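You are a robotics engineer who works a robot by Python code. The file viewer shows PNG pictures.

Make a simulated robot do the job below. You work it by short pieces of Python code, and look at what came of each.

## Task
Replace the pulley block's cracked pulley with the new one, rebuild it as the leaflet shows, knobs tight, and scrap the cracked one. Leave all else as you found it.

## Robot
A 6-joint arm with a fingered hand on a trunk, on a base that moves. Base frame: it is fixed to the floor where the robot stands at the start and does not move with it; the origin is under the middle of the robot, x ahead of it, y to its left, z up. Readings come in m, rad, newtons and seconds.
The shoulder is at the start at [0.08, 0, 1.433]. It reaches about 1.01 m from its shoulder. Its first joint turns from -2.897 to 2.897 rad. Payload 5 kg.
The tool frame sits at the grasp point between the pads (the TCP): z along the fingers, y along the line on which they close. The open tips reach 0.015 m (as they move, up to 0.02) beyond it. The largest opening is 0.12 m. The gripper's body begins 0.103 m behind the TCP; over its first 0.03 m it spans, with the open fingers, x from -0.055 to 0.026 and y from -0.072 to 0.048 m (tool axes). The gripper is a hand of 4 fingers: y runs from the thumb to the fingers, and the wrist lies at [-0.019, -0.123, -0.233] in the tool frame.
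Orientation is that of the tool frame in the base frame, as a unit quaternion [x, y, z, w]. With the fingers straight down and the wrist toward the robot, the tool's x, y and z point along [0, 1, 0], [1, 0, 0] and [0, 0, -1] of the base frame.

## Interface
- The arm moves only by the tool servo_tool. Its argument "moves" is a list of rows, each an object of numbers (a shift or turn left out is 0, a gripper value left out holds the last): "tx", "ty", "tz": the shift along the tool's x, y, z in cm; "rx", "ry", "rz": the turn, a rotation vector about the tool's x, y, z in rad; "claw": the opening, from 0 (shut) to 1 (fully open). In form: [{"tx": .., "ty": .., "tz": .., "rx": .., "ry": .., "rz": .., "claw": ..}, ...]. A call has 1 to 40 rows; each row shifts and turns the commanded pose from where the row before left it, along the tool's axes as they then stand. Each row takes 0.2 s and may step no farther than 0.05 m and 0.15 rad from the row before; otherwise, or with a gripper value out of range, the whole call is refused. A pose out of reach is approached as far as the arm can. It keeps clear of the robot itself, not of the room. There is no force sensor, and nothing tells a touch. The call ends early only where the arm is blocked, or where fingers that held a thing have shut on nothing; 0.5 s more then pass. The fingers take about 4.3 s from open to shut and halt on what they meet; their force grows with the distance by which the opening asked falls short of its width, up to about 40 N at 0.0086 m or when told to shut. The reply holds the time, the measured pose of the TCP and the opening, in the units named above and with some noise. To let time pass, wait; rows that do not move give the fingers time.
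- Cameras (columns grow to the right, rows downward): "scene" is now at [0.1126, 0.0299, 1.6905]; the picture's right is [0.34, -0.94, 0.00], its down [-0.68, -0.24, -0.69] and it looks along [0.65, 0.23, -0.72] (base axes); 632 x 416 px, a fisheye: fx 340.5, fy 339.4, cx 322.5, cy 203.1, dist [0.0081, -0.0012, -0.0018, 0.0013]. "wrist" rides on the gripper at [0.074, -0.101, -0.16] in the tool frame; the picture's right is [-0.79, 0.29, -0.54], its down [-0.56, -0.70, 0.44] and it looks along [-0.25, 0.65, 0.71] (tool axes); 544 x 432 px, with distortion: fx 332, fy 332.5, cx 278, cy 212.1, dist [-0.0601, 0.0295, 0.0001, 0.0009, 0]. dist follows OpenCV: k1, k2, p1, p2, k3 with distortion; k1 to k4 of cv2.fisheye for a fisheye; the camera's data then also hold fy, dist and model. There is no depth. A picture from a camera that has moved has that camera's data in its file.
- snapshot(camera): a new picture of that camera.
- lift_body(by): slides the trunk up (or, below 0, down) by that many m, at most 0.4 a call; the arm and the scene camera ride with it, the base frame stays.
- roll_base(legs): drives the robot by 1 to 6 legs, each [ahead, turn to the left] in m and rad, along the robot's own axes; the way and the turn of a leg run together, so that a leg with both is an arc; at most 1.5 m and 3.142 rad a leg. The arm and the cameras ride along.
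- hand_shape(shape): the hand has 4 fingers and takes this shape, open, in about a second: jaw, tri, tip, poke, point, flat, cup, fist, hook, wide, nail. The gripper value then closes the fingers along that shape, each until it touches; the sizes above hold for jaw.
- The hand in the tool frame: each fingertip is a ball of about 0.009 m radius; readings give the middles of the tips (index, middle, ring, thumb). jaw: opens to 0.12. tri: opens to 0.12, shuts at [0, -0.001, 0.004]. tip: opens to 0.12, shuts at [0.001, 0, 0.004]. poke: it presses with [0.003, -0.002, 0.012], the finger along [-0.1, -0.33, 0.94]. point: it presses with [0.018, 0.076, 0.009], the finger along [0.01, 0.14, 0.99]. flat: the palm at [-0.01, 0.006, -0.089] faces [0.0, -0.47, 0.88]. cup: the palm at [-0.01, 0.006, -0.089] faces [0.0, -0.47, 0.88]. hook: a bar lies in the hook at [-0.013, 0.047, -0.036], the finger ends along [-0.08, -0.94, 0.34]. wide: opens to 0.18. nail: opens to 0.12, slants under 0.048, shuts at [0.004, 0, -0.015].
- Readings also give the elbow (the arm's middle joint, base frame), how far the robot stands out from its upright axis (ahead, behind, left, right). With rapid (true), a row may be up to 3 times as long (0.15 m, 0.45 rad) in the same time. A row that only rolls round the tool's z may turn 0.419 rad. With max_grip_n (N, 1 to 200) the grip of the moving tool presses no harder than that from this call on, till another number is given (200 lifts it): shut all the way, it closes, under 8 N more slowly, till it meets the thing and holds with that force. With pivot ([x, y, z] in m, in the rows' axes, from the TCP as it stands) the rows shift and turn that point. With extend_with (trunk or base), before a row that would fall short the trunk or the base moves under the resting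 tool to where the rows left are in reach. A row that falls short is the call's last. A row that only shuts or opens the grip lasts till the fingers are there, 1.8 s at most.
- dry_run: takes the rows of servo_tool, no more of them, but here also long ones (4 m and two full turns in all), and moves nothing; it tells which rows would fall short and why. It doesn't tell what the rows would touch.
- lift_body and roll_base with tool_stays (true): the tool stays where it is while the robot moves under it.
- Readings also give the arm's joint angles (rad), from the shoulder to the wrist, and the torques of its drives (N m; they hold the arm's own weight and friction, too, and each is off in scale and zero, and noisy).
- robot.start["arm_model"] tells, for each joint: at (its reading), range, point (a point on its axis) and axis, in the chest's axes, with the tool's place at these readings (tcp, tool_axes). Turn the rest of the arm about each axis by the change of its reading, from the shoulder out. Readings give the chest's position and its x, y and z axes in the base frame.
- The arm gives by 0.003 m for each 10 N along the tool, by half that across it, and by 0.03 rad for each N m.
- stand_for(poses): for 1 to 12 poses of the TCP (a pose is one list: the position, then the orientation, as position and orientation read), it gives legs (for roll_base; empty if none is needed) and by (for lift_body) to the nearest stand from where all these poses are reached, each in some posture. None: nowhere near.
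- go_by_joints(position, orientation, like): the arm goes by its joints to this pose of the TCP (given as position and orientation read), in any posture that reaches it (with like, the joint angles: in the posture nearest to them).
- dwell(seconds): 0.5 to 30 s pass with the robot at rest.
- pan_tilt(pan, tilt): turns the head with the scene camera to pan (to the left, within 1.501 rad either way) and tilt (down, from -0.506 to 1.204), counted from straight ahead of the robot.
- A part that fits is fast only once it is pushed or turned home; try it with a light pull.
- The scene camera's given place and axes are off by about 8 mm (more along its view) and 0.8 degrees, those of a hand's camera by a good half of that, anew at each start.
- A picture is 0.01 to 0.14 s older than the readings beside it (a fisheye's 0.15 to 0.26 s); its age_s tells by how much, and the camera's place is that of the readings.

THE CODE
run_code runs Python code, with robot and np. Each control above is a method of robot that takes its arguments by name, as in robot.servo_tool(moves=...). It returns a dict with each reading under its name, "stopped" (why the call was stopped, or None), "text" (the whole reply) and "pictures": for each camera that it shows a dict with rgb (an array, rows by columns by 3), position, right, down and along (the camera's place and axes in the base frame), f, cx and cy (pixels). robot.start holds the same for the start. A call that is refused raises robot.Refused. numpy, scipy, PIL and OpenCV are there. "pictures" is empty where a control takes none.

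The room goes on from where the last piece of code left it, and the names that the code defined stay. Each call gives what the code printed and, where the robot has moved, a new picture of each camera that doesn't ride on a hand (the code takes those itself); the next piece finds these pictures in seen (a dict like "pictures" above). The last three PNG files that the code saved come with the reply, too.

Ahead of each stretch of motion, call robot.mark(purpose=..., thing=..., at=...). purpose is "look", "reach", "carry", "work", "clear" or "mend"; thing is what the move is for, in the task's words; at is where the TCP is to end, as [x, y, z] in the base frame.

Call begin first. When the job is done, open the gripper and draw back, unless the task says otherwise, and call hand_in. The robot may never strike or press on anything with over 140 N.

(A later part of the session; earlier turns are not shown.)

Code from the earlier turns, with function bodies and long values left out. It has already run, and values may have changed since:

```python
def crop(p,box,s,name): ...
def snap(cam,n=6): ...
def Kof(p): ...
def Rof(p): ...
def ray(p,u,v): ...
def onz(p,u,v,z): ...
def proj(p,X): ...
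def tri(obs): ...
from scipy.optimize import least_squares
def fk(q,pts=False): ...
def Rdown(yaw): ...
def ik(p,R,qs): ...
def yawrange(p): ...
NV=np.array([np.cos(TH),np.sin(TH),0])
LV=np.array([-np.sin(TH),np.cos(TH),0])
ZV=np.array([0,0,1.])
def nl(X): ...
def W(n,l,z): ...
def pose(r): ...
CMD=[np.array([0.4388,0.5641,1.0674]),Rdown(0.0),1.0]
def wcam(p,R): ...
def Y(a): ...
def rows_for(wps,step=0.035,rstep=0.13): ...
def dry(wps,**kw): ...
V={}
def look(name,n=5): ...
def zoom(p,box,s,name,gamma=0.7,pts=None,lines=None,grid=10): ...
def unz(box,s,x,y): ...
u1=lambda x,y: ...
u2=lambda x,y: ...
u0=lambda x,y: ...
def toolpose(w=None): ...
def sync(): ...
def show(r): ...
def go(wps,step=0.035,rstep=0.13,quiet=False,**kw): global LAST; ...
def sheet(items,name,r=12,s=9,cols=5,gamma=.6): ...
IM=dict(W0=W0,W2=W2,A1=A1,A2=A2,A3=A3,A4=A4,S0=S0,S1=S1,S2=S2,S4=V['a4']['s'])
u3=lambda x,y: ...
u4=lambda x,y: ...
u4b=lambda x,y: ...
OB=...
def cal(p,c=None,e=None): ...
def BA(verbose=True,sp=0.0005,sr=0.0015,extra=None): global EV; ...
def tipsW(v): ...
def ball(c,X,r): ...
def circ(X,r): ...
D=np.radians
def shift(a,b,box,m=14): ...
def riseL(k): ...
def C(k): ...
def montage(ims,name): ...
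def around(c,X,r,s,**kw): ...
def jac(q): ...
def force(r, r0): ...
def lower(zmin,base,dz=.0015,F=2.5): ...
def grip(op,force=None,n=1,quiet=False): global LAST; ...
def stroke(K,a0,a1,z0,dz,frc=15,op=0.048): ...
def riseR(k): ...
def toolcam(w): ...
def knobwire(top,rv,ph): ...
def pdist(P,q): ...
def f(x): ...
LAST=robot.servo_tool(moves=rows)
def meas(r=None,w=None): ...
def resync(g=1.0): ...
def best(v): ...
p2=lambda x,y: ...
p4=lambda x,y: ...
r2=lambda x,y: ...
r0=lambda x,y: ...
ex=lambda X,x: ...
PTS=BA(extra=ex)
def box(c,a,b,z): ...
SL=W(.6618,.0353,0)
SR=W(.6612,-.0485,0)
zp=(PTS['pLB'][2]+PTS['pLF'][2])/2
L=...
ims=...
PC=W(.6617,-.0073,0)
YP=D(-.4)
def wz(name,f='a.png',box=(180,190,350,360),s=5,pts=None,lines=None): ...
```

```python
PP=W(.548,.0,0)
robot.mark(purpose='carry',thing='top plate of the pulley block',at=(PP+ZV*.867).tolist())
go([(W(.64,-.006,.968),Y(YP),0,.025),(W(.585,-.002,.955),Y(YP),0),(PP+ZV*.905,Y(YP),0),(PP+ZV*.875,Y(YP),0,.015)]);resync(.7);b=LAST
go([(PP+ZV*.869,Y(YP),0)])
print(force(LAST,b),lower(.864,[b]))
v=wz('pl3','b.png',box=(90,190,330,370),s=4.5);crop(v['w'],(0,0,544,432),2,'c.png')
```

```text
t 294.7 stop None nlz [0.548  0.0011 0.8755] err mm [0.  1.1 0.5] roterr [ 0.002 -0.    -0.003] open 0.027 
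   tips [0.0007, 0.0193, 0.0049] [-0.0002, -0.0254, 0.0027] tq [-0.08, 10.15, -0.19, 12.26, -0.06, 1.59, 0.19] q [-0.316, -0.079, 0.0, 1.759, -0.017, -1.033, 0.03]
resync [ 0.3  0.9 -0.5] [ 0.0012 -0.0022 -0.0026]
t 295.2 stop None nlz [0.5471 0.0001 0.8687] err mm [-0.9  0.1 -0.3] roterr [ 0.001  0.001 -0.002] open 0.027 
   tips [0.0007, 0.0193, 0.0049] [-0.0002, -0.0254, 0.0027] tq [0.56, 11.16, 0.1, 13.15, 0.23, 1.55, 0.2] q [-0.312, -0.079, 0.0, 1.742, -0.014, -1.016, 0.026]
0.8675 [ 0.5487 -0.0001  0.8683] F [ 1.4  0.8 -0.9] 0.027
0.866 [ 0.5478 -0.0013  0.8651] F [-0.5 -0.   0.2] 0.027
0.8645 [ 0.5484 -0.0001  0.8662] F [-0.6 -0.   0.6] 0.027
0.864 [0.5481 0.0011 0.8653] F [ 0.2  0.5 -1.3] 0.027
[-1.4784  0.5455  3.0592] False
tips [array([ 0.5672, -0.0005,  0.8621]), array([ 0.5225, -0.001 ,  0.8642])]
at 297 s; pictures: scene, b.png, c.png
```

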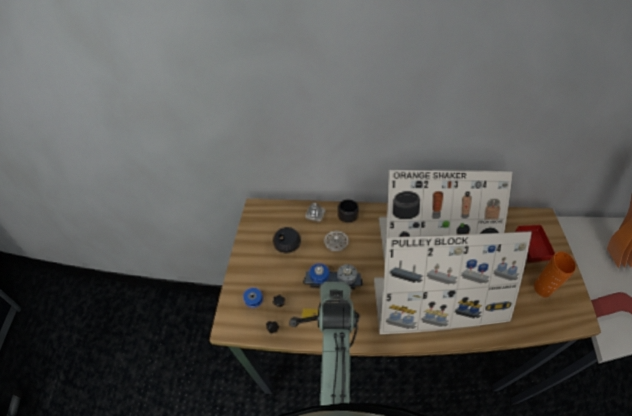

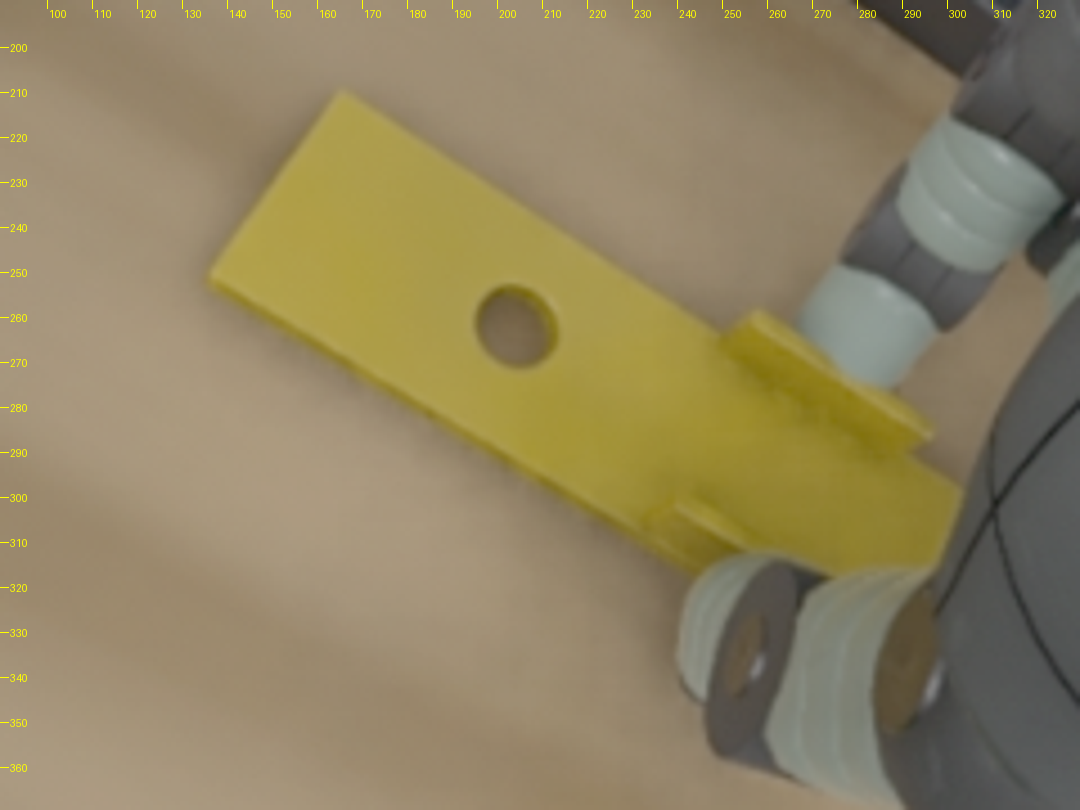

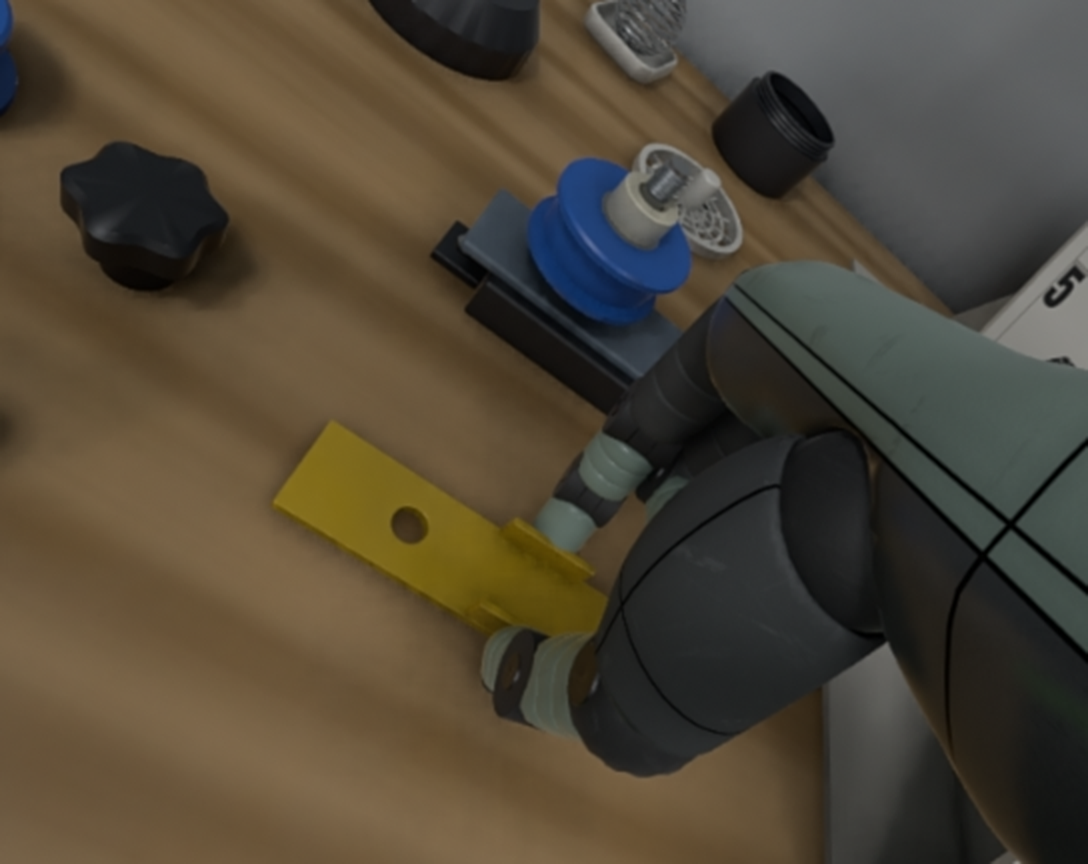

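```python
robot.mark(purpose='clear',thing='top plate of the pulley block',at=(PP+ZV*.90).tolist())
grip(.046)
v=wz('pl4','b.png',box=(90,190,330,370),s=4.5)
IM['L4']=v['b']
zoom(IM['L4'],(255,65,365,170),10,'a.png',.6)
```

```text
t 299.9 stop None nlz [ 0.5476 -0.0009  0.8665] err mm [-0.4 -0.9  2.5] roterr [ 0.001 -0.002 -0.002] open 0.0352 
   tips [0.0013, 0.0256, 0.0036] [-0.0009, -0.0249, 0.003] tq [0.6, 9.63, -0.24, 10.92, -0.08, 1.47, 0.0] q [-0.314, -0.079, 0.0, 1.73, -0.016, -1.004, 0.028]
tips [array([0.5732, 0.0002, 0.8629]), array([ 0.5227, -0.0015,  0.8635])]
at 300 s; pictures: scene, b.png, a.png
```

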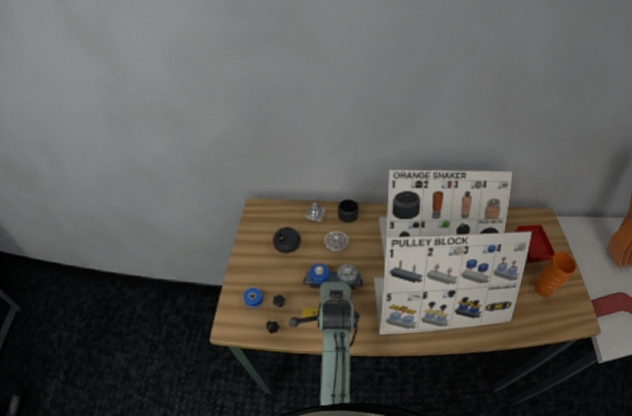

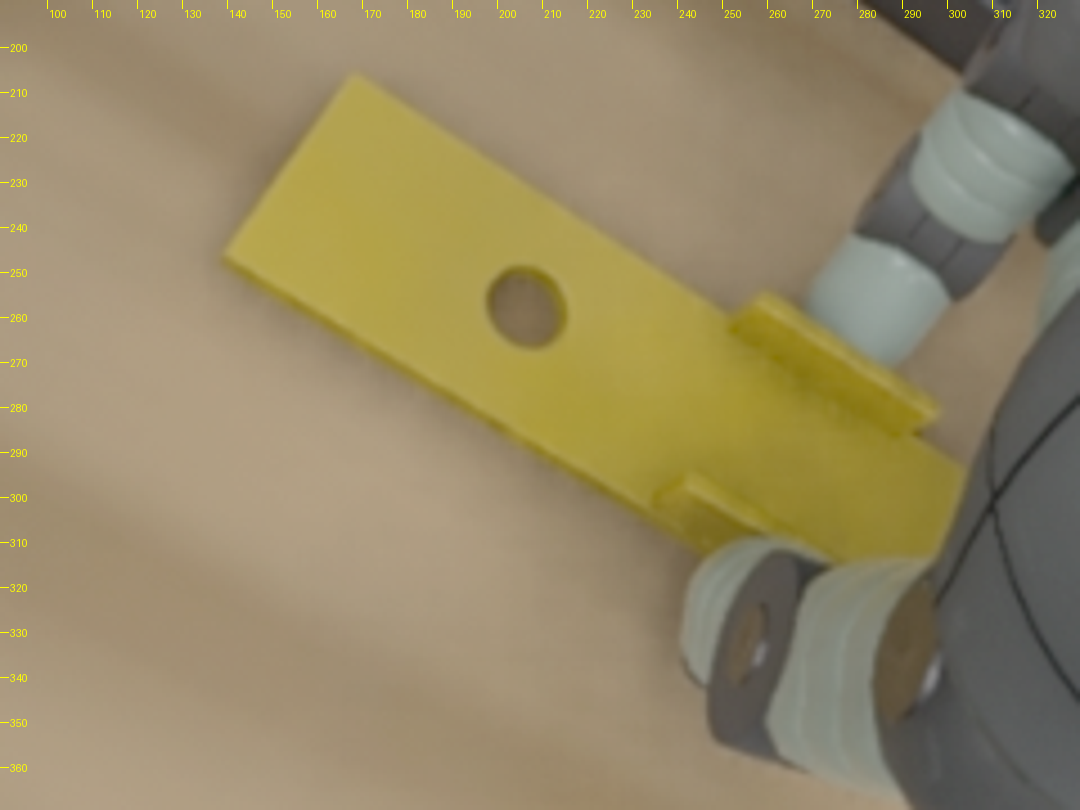

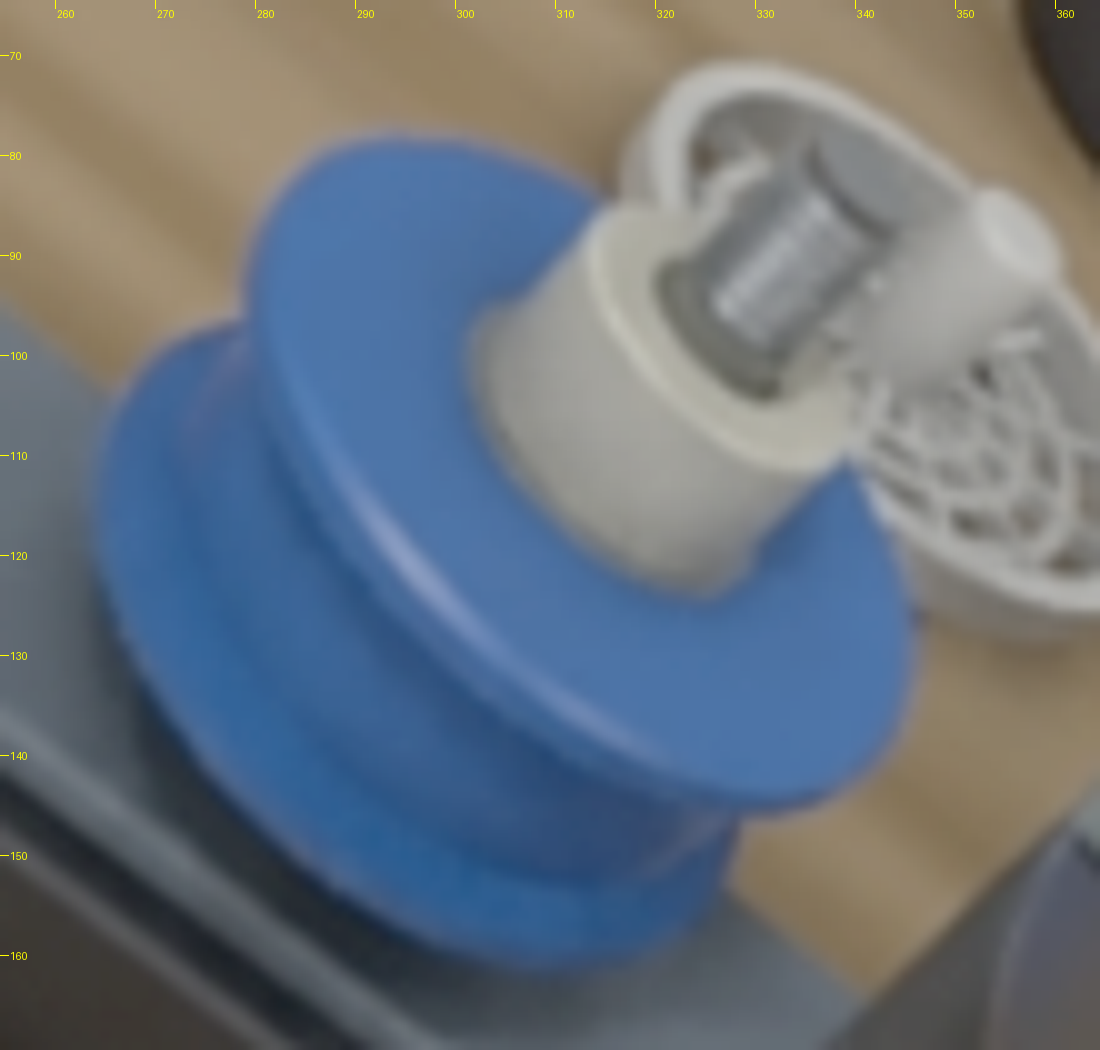

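```python
l4=lambda x,y:unz((255,65),10,x,y)
c=cal(IM['L4'])
rings=dict(ptop=[l4(243,300),l4(300,172),l4(400,134),l4(530,163),l4(917,640),l4(880,750),l4(895,545)],
 pbot=[l4(97,510),l4(130,670),l4(260,840),l4(400,930),l4(540,970),l4(670,935)],
 stop=[l4(586,245),l4(600,320),l4(680,415),l4(790,472),l4(845,450),l4(625,205)],
 sbot=[l4(482,360),l4(520,455),l4(600,545),l4(690,585)],
 cham=[l4(658,275),l4(690,350),l4(765,403)])
def f(x):
    O=W(x[0],x[1],0);R={'ptop':(x[2]-.0007,.0285),'pbot':(x[2]-.0233,.0285),'stop':(x[3],x[4]),'sbot':(x[2],x[4]),'cham':(x[3],x[5])}
    return np.r_[[pdist(proj(c,circ(O+ZV*R[k][0],R[k][1])),np.array(q)) for k in rings for q in rings[k]],(x[0]-.6618)/.001,(x[1]-.0355)/.001]
s=least_squares(f,[.6618,.0355,.91,.923,.011,.007],x_scale=1e-3);print(s.x,s.fun.round(1))
```

```text
[0.6606 0.0357 0.9113 0.9229 0.0115 0.0056] [ 2.6  0.2  0.4  0.8  0.9  0.   0.9  0.5  1.   1.2  0.3  0.2  0.   0.2
  0.5  0.2  0.2  0.4  0.3  0.2  1.   0.3  0.5  0.1  0.9  0.3 -1.2  0.2]
at 300 s; pictures: none, as the robot has not moved
```

```python
tc=toolcam(V['a3']['w'])
def onx(c,u,v,x):
    d=ray(c,u,v);return c['position']+d*(x-c['position'][0])/d[0]
for q in [(317,268),(309,280),(322,250),(330,238),(322,232)]:print(q,onx(tc,*q,-.004),onx(tc,*q,-.012))
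t=np.linspace(0,2*np.pi,50)
def tcirc(z,r,o=(0,0)):return np.c_[o[0]+r*np.cos(t),o[1]+r*np.sin(t),z+0*t]
zoom(tc,(220,170,380,400),4.5,'a.png',.55,lines=[tcirc(-.0065,.0285),tcirc(.0175,.0285),tcirc(-.018,.0115),tcirc(-.032,.005)]+[ball(tc,np.array(X),.009) for X in V['a3']['r']['fingertips']])
zoom(cal(V['a4']['s']),(250,215,330,285),12,'b.png',.6,pts=[toolpose(V['a4']['w'])[0]+toolpose(V['a4']['w'])[1]@np.array(X) for X in V['a4']['r']['fingertips']+[[0,0,-.032]]])
```

```text
(317, 268) [-0.004   0.0059 -0.0337] [-0.012   0.0162 -0.0207]
(309, 280) [-0.004  -0.0003 -0.0288] [-0.012   0.0094 -0.0153]
(322, 250) [-0.004   0.0184 -0.0341] [-0.012   0.0299 -0.0211]
(330, 238) [-0.004   0.0248 -0.0393] [-0.012   0.037  -0.0267]
(322, 232) [-0.004   0.0351 -0.0289] [-0.012   0.0483 -0.0154]
at 300 s; pictures: a.png, b.png
```

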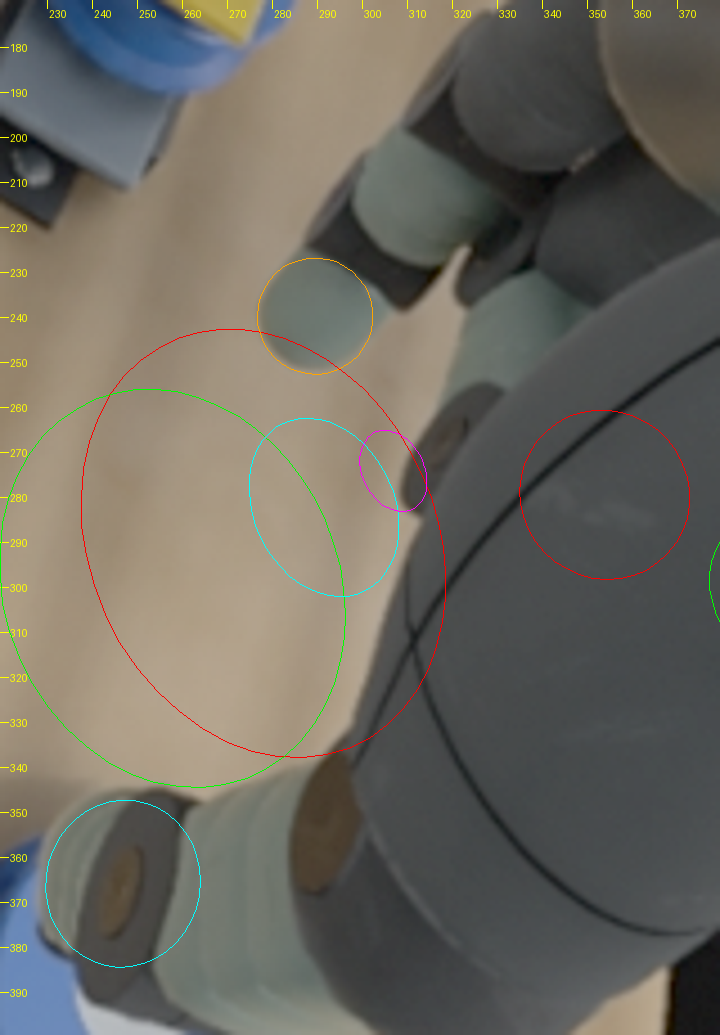

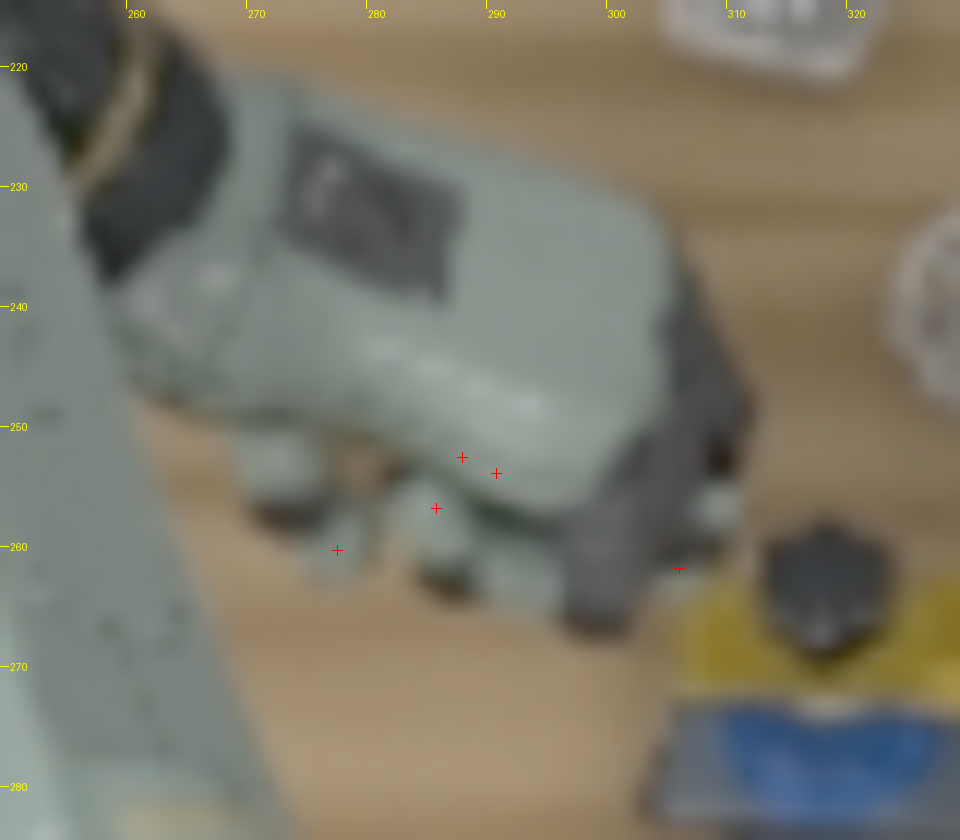

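```python
c=cal(best(V['pl4']))
for q in [(250,39),(215,30),(190,10),(265,30)]:print(nl(onz(c,*q,.851)))
go([(PP+ZV*.872,None,.046,.004),(PP+ZV*.90,None,.046,.02)],quiet=True)
v=wz('pl5','b.png',box=(90,190,330,370),s=4.5)
robot.mark(purpose='reach',thing='cracked pulley',at=(SR+ZV*.905).tolist())
go([(W(.555,-.005,.94),Y(D(-3)),.06),(W(.60,-.025,.972),Y(D(-12)),.075)])
v=wz('cr0','a.png',box=(0,0,544,432),s=2)
LAST=robot.hand_shape(shape='tri');CMD[2]=1.0;print(LAST['text']);resync(.7)
```

```text
[0.7935 0.1111 0.851 ]
[0.763  0.1402 0.851 ]
[0.7627 0.1684 0.851 ]
[0.8319 0.1061 0.851 ]
tips [array([0.5809, 0.0021, 0.8975]), array([0.5156, 0.0021, 0.8985])]
t 302.4 stop None nlz [ 0.6004 -0.0233  0.9728] err mm [0.4 1.7 0.8] roterr [-0.003  0.001 -0.002] open 0.0713 
   tips [-0.0007, 0.0462, 0.0055] [-0.0003, -0.0473, 0.0031] tq [0.91, 13.64, 0.02, 10.86, -0.18, 1.4, 0.15] q [-0.314, 0.079, 0.0, 1.874, -0.141, -1.323, 0.215]
tips [array([ 0.6454, -0.0337,  0.9673]), array([ 0.5541, -0.0137,  0.9697])]
clock: 303.3
position: [0.5813, 0.1533, 0.9724]
orientation: [0.673, 0.739, 0.0, 0.001]
opening: 0.1156
shape: tri
fingertips: [[0.0102, 0.0672, 0.0038], [-0.0107, 0.0629, 0.005], [-0.0327, -0.0099, -0.066], [0.0004, -0.0701, 0.0019]]
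joint angles: [-0.314, 0.077, 0.0, 1.874, -0.138, -1.321, 0.211]
joint torques: [0.42, 13.39, -0.31, 11.81, -0.03, 1.31, 0.11]
elbow: [0.1454, 0.0197, 1.1135]
trunk travel left (down, up): [-0.797, 0.043]
robot x, y, heading: [0.002, 0.0005, -0.002]
stands out: [0.673, 0.296, 0.338, 0.338]
chest position: [-0.0, -0.0012, 1.5173]
chest axes: [[1.0, 0.0, -0.0001], [0.0, 1.0, 0.0], [0.0001, 0.0, 1.0]]
head pan, tilt: [0.344, 0.805]
resync [0.5 0.2 0.6] [-0.0013  0.0003  0.0029]
at 303 s; pictures: scene, b.png, a.png
```

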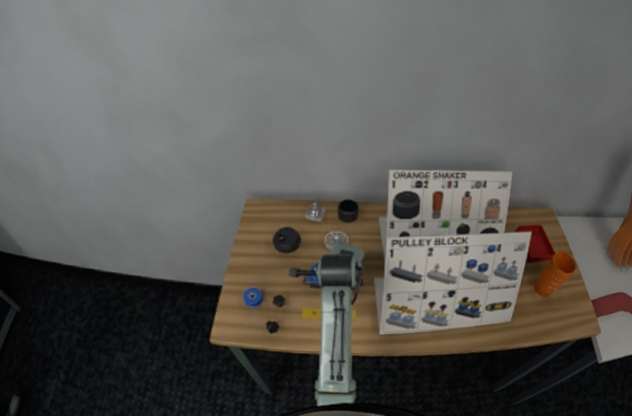

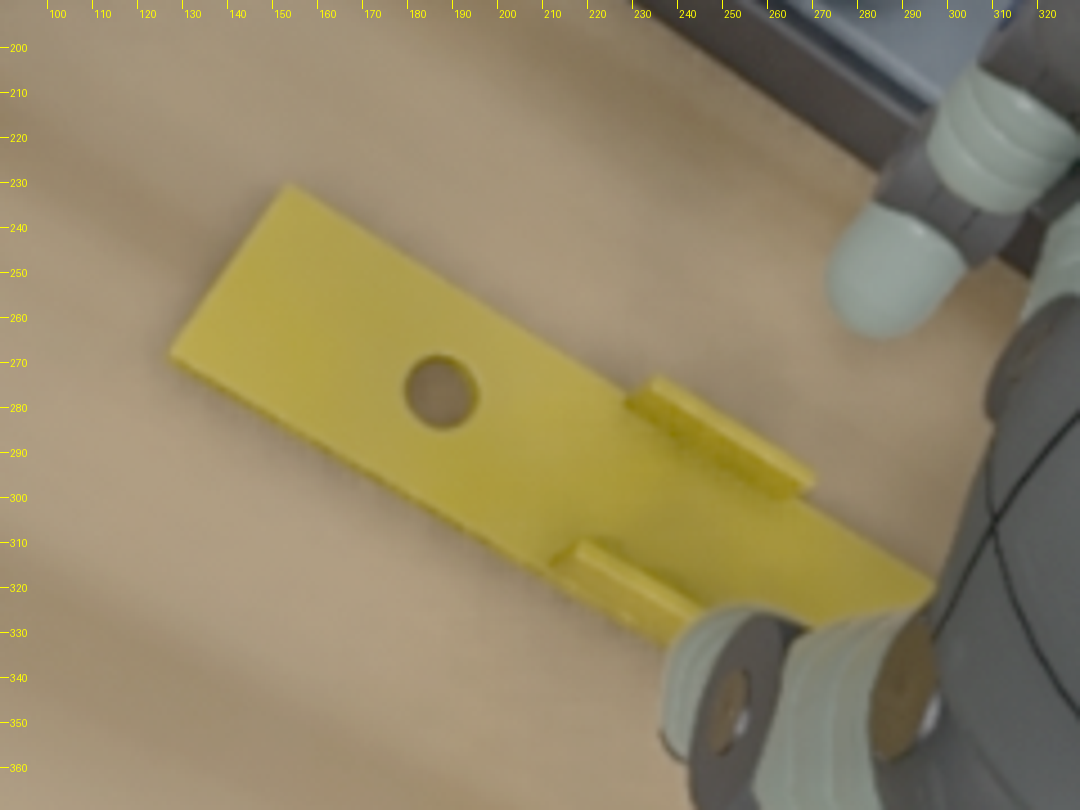

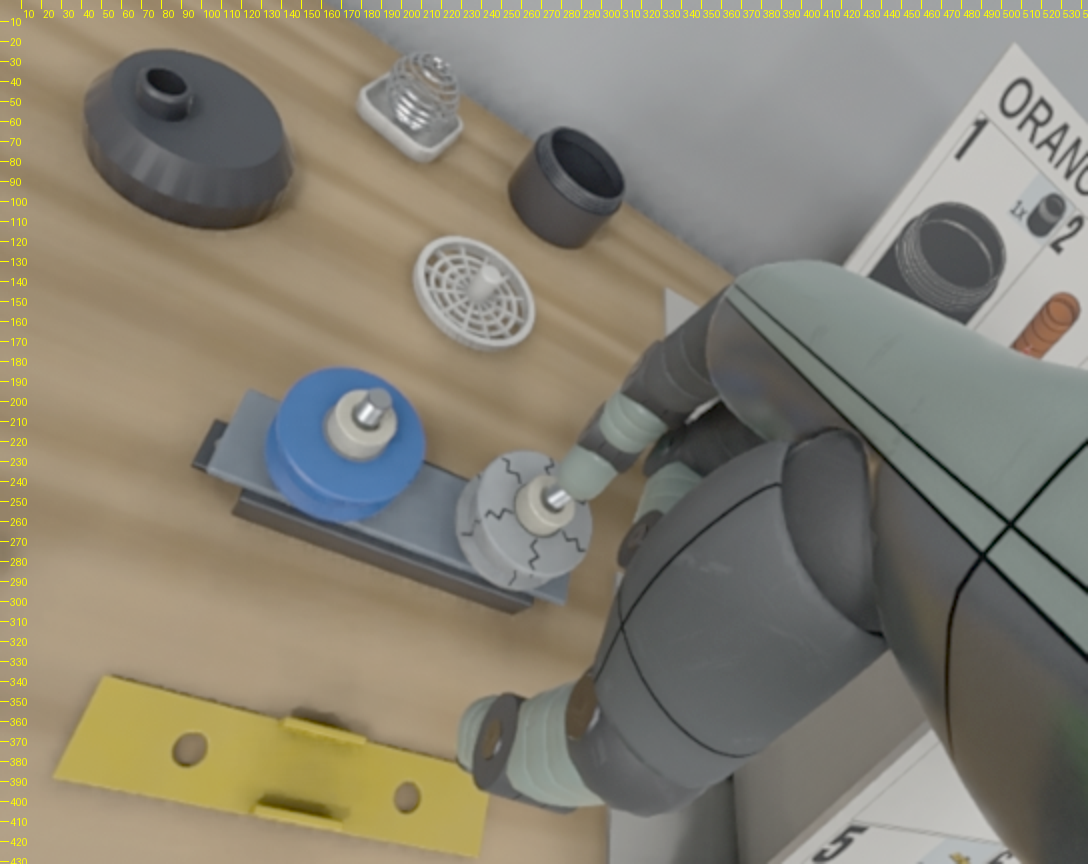

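```python
SR=W(.6611,-.0485,0);YW=D(-20)
go([(SR+ZV*.958,Y(YW),.08,.016)]);resync(.6)
v=wz('cr1','a.png',box=(90,190,330,400),s=4.5,lines=[circ(SR+ZV*.937,.0045),circ(SL+ZV*.937,.0045),circ(SR+ZV*.9113,.0285)])
go([(SR+ZV*.925,None,.072,.017),(SR+ZV*.906,None,.07,.01)])
v=wz('cr2','b.png',box=(90,190,330,400),s=4.5,lines=[circ(SR+ZV*.937,.0045),circ(SL+ZV*.937,.0045),circ(SR+ZV*.9113,.0285)]);print(LAST['fingertips'])
```

```text
t 304.8 stop None nlz [ 0.6608 -0.0491  0.9575] err mm [-0.3 -0.6 -0.5] roterr [-0.004  0.003  0.006] open 0.0849 
   tips [0.0114, 0.0514, 0.0048] [0.0007, -0.0517, 0.0042] tq [0.71, 16.52, 0.48, 12.25, -0.39, 1.44, 0.06] q [-0.298, 0.22, 0.0, 1.648, -0.216, -1.258, 0.342]
resync [-0.2  0.1 -0.5] [-0.004   0.0017  0.0061]
tips [array([ 0.713 , -0.0557,  0.9526]), array([ 0.6123, -0.0311,  0.9533])]
t 306.1 stop None nlz [ 0.6612 -0.0489  0.906 ] err mm [ 0.1 -0.4 -0. ] roterr [-0.001  0.     0.001] open 0.0679 
   tips [0.0109, 0.044, 0.0054] [0.0003, -0.0415, 0.0049] tq [-0.34, 16.99, 0.61, 11.61, -0.31, 1.38, 0.12] q [-0.298, 0.206, 0.0, 1.511, -0.23, -1.112, 0.377]
tips [array([ 0.7063, -0.0535,  0.9005]), array([ 0.6222, -0.0346,  0.9011])]
[[0.0109, 0.044, 0.0054], [-0.0109, 0.0424, 0.0058], [-0.0337, -0.0074, -0.0658], [0.0003, -0.0415, 0.0049]]
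at 306 s; pictures: scene, a.png, b.png
```

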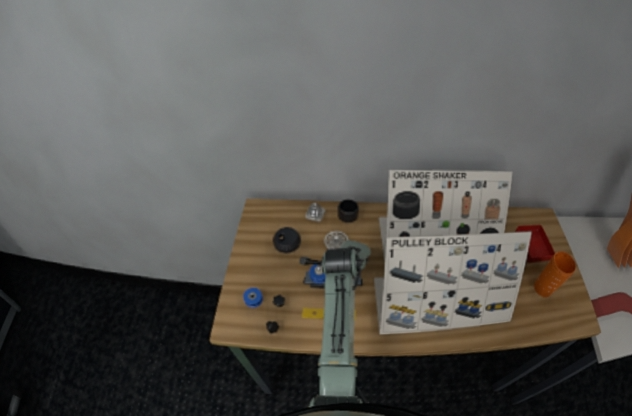

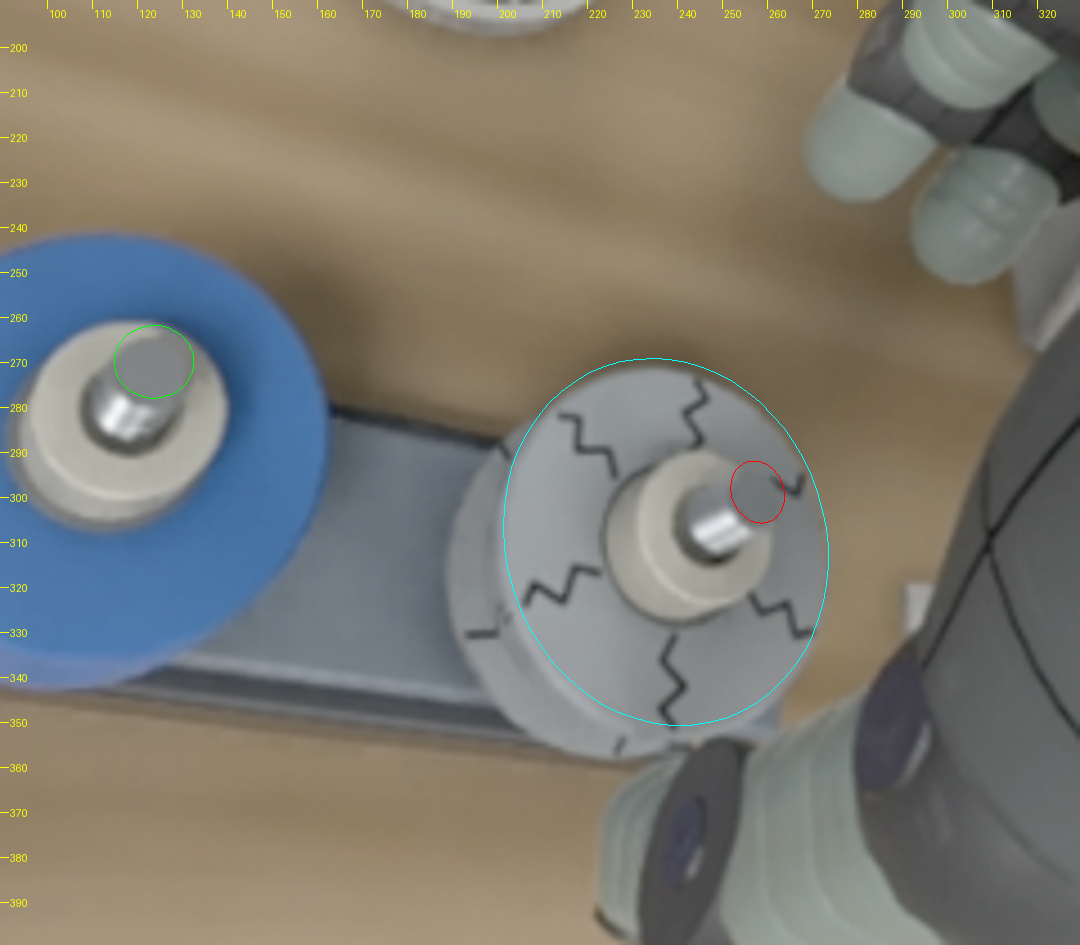

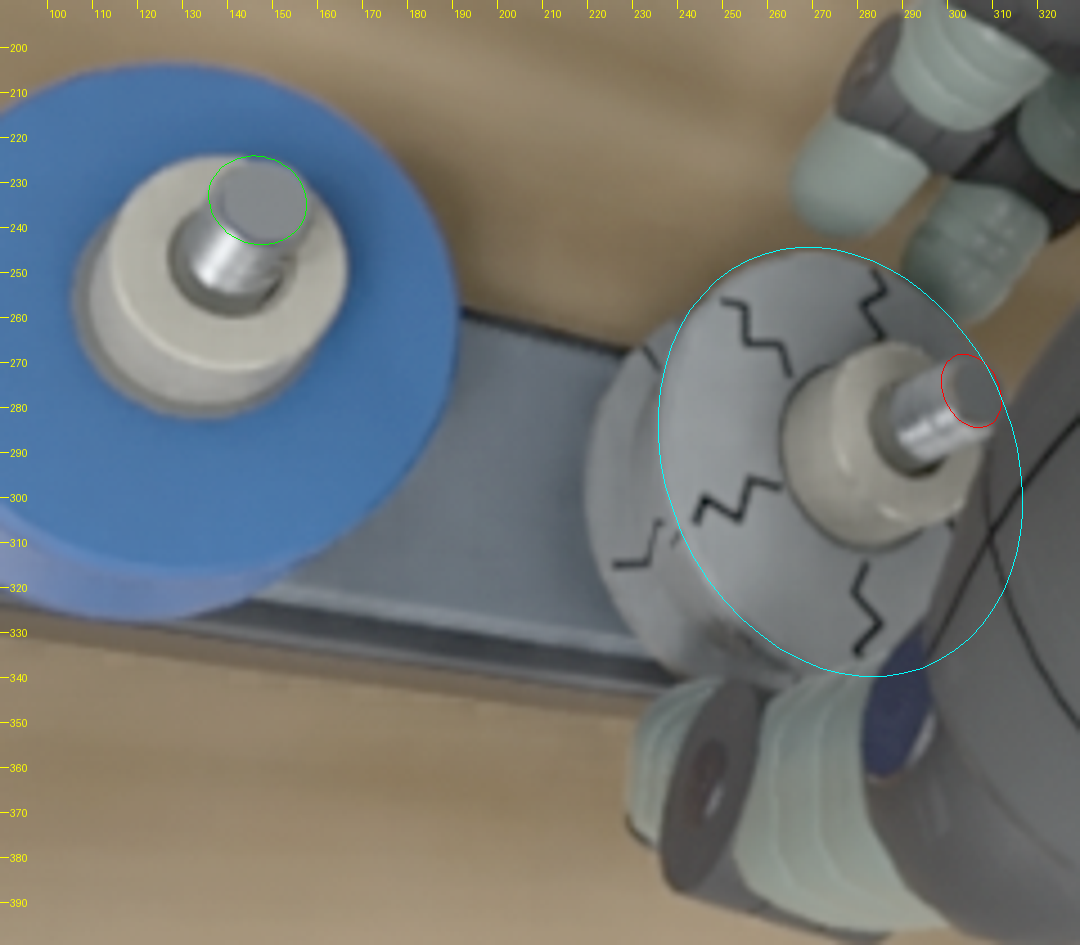

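```python
b=LAST;grip(0,10);print(LAST['fingertips'],force(LAST,b))
v=wz('cr3','a.png',box=(90,190,330,400),s=4.5)
PCR=W(.675,.17,0)
robot.mark(purpose='carry',thing='cracked pulley',at=(PCR+ZV*.87).tolist())
go([(SR+ZV*.918,None,0)],step=.006);print(force(LAST,b))
v=wz('cr4','b.png',box=(90,190,330,400),s=4.5)
```

```text
t 308.0 stop None nlz [ 0.6612 -0.0489  0.9059] err mm [ 0.1 -0.4 -0.1] roterr [-0.002 -0.     0.001] open 0.0452 
   tips [0.0111, 0.029, 0.0038] [0.0007, -0.0343, 0.0027] tq [0.81, 18.03, -0.14, 11.85, -0.32, 1.48, 0.09] q [-0.298, 0.206, 0.0, 1.511, -0.23, -1.11, 0.377]
[[0.0111, 0.029, 0.0038], [-0.0108, 0.03, 0.0044], [-0.0327, -0.0071, -0.0713], [0.0007, -0.0343, 0.0027]] [ 0.3693 -0.4539  0.6107]
tips [array([ 0.6923, -0.0483,  0.9021]), array([ 0.6292, -0.0367,  0.9032])]
t 308.8 stop None nlz [ 0.6604 -0.0484  0.9186] err mm [-0.7  0.1  0.6] roterr [-0.002 -0.002  0.003] open 0.0454 
   tips [0.0106, 0.0286, 0.0046] [0.0009, -0.0333, 0.0026] tq [0.71, 17.85, 0.44, 12.42, -0.42, 1.34, 0.14] q [-0.298, 0.206, 0.0, 1.546, -0.227, -1.143, 0.368]
[-1.1223 -0.4979  2.2892]
tips [array([ 0.6909, -0.048 ,  0.914 ]), array([ 0.6293, -0.0364,  0.9159])]
at 309 s; pictures: scene, a.png, b.png
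```

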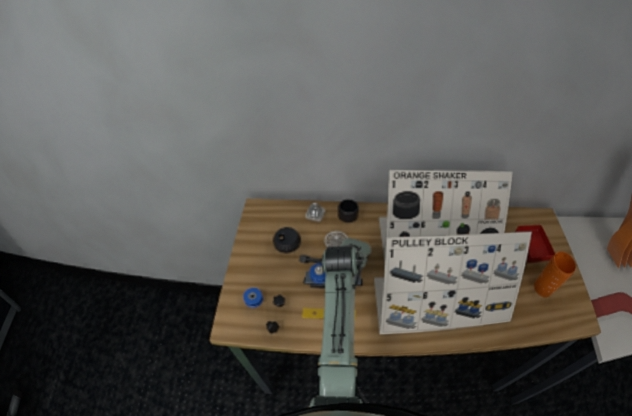

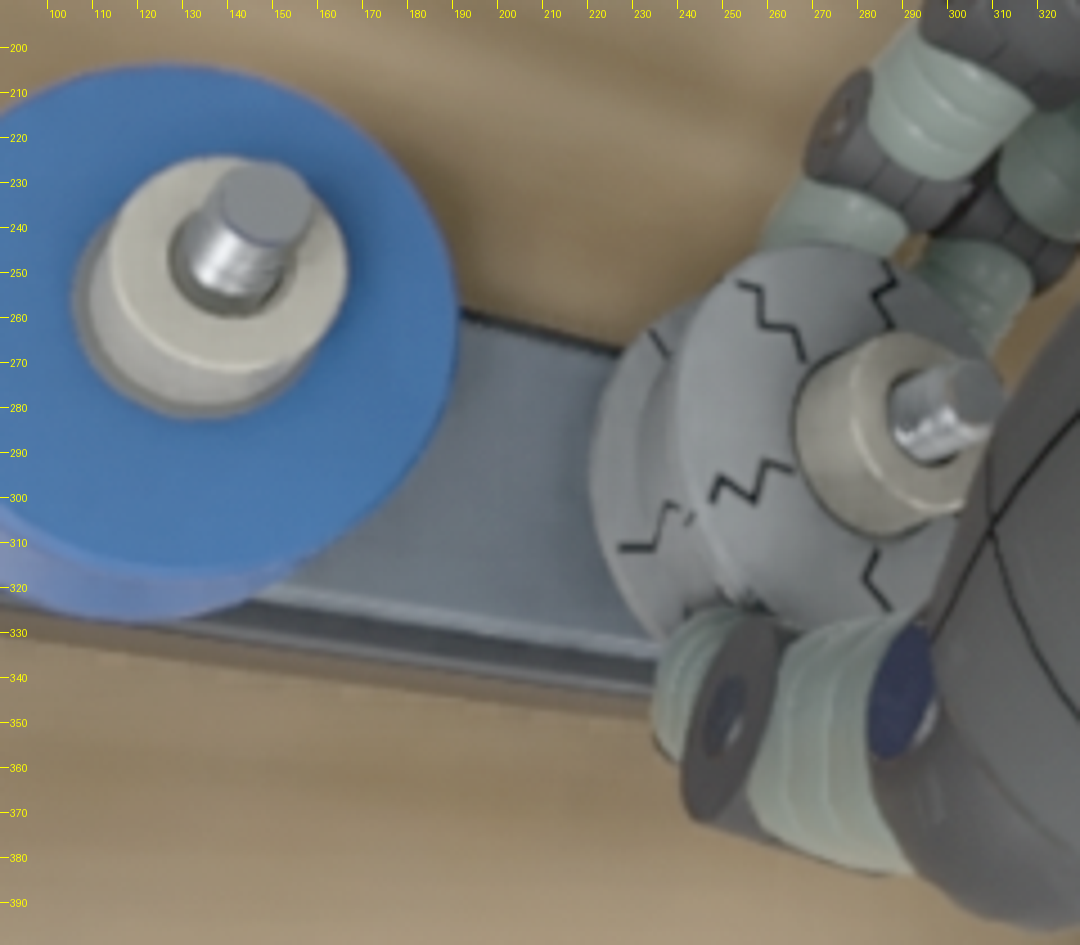

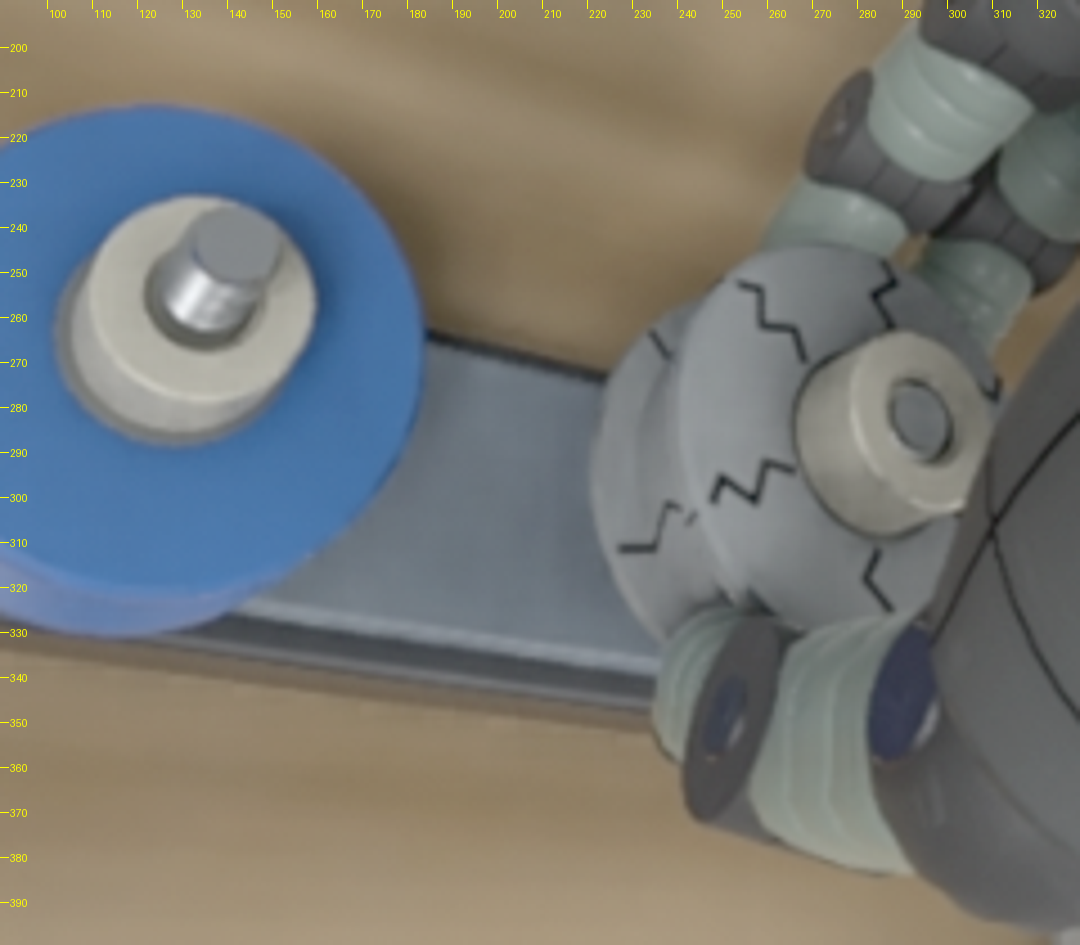

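```python
go([(SR+ZV*.95,None,0)],step=.008);print(force(LAST,b));v=wz('cr5','a.png',box=(90,190,330,400),s=4.5)
go([(SR+ZV*.97,None,0,.01),(W(.662,-.038,.975),Y(D(-19)),0,.012),(W(.664,.0,.975),Y(D(-15)),0,.02),(W(.67,.11,.972),Y(D(-5)),0,.025),(W(.674,.155,.95),Y(0),0,.02),(PCR+ZV*.91,Y(0),0,.02),(PCR+ZV*.885,Y(0),0,.012)]);resync(.7)
v=wz('cr6','b.png',box=(150,150,390,400),s=4)
zoom(v['s'],(230,220,380,340),7,'c.png',.6)
```

```text
t 310.1 stop None nlz [ 0.6599 -0.05    0.9489] err mm [-1.2 -1.5 -1.1] roterr [-0.002 -0.002  0.001] open 0.045 
   tips [0.0106, 0.0286, 0.0046] [0.0004, -0.0327, 0.0028] tq [0.81, 18.04, -0.24, 11.11, -0.4, 1.41, 0.06] q [-0.295, 0.215, 0.0, 1.628, -0.218, -1.232, 0.346]
[ 0.8938 -0.8029 -0.6142]
tips [array([ 0.6904, -0.0497,  0.9444]), array([ 0.6293, -0.0386,  0.9461])]
t 314.3 stop None nlz [0.6758 0.1688 0.8868] err mm [ 0.8 -1.2  1.8] roterr [ 0.001  0.005 -0.006] open 0.0443 
   tips [0.0106, 0.0286, 0.0046] [0.0007, -0.0341, 0.0029] tq [0.34, 19.24, 0.14, 12.57, -0.43, 1.52, 0.09] q [-0.649, 0.323, 0.0, 1.29, -0.246, -1.014, 0.422]
resync [ 1.1 -0.6  1.2] [ 0.0019  0.0038 -0.0062]
tips [array([0.7044, 0.1793, 0.8821]), array([0.6417, 0.1697, 0.8841])]
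at 314 s; pictures: scene, a.png, b.png, c.png
```

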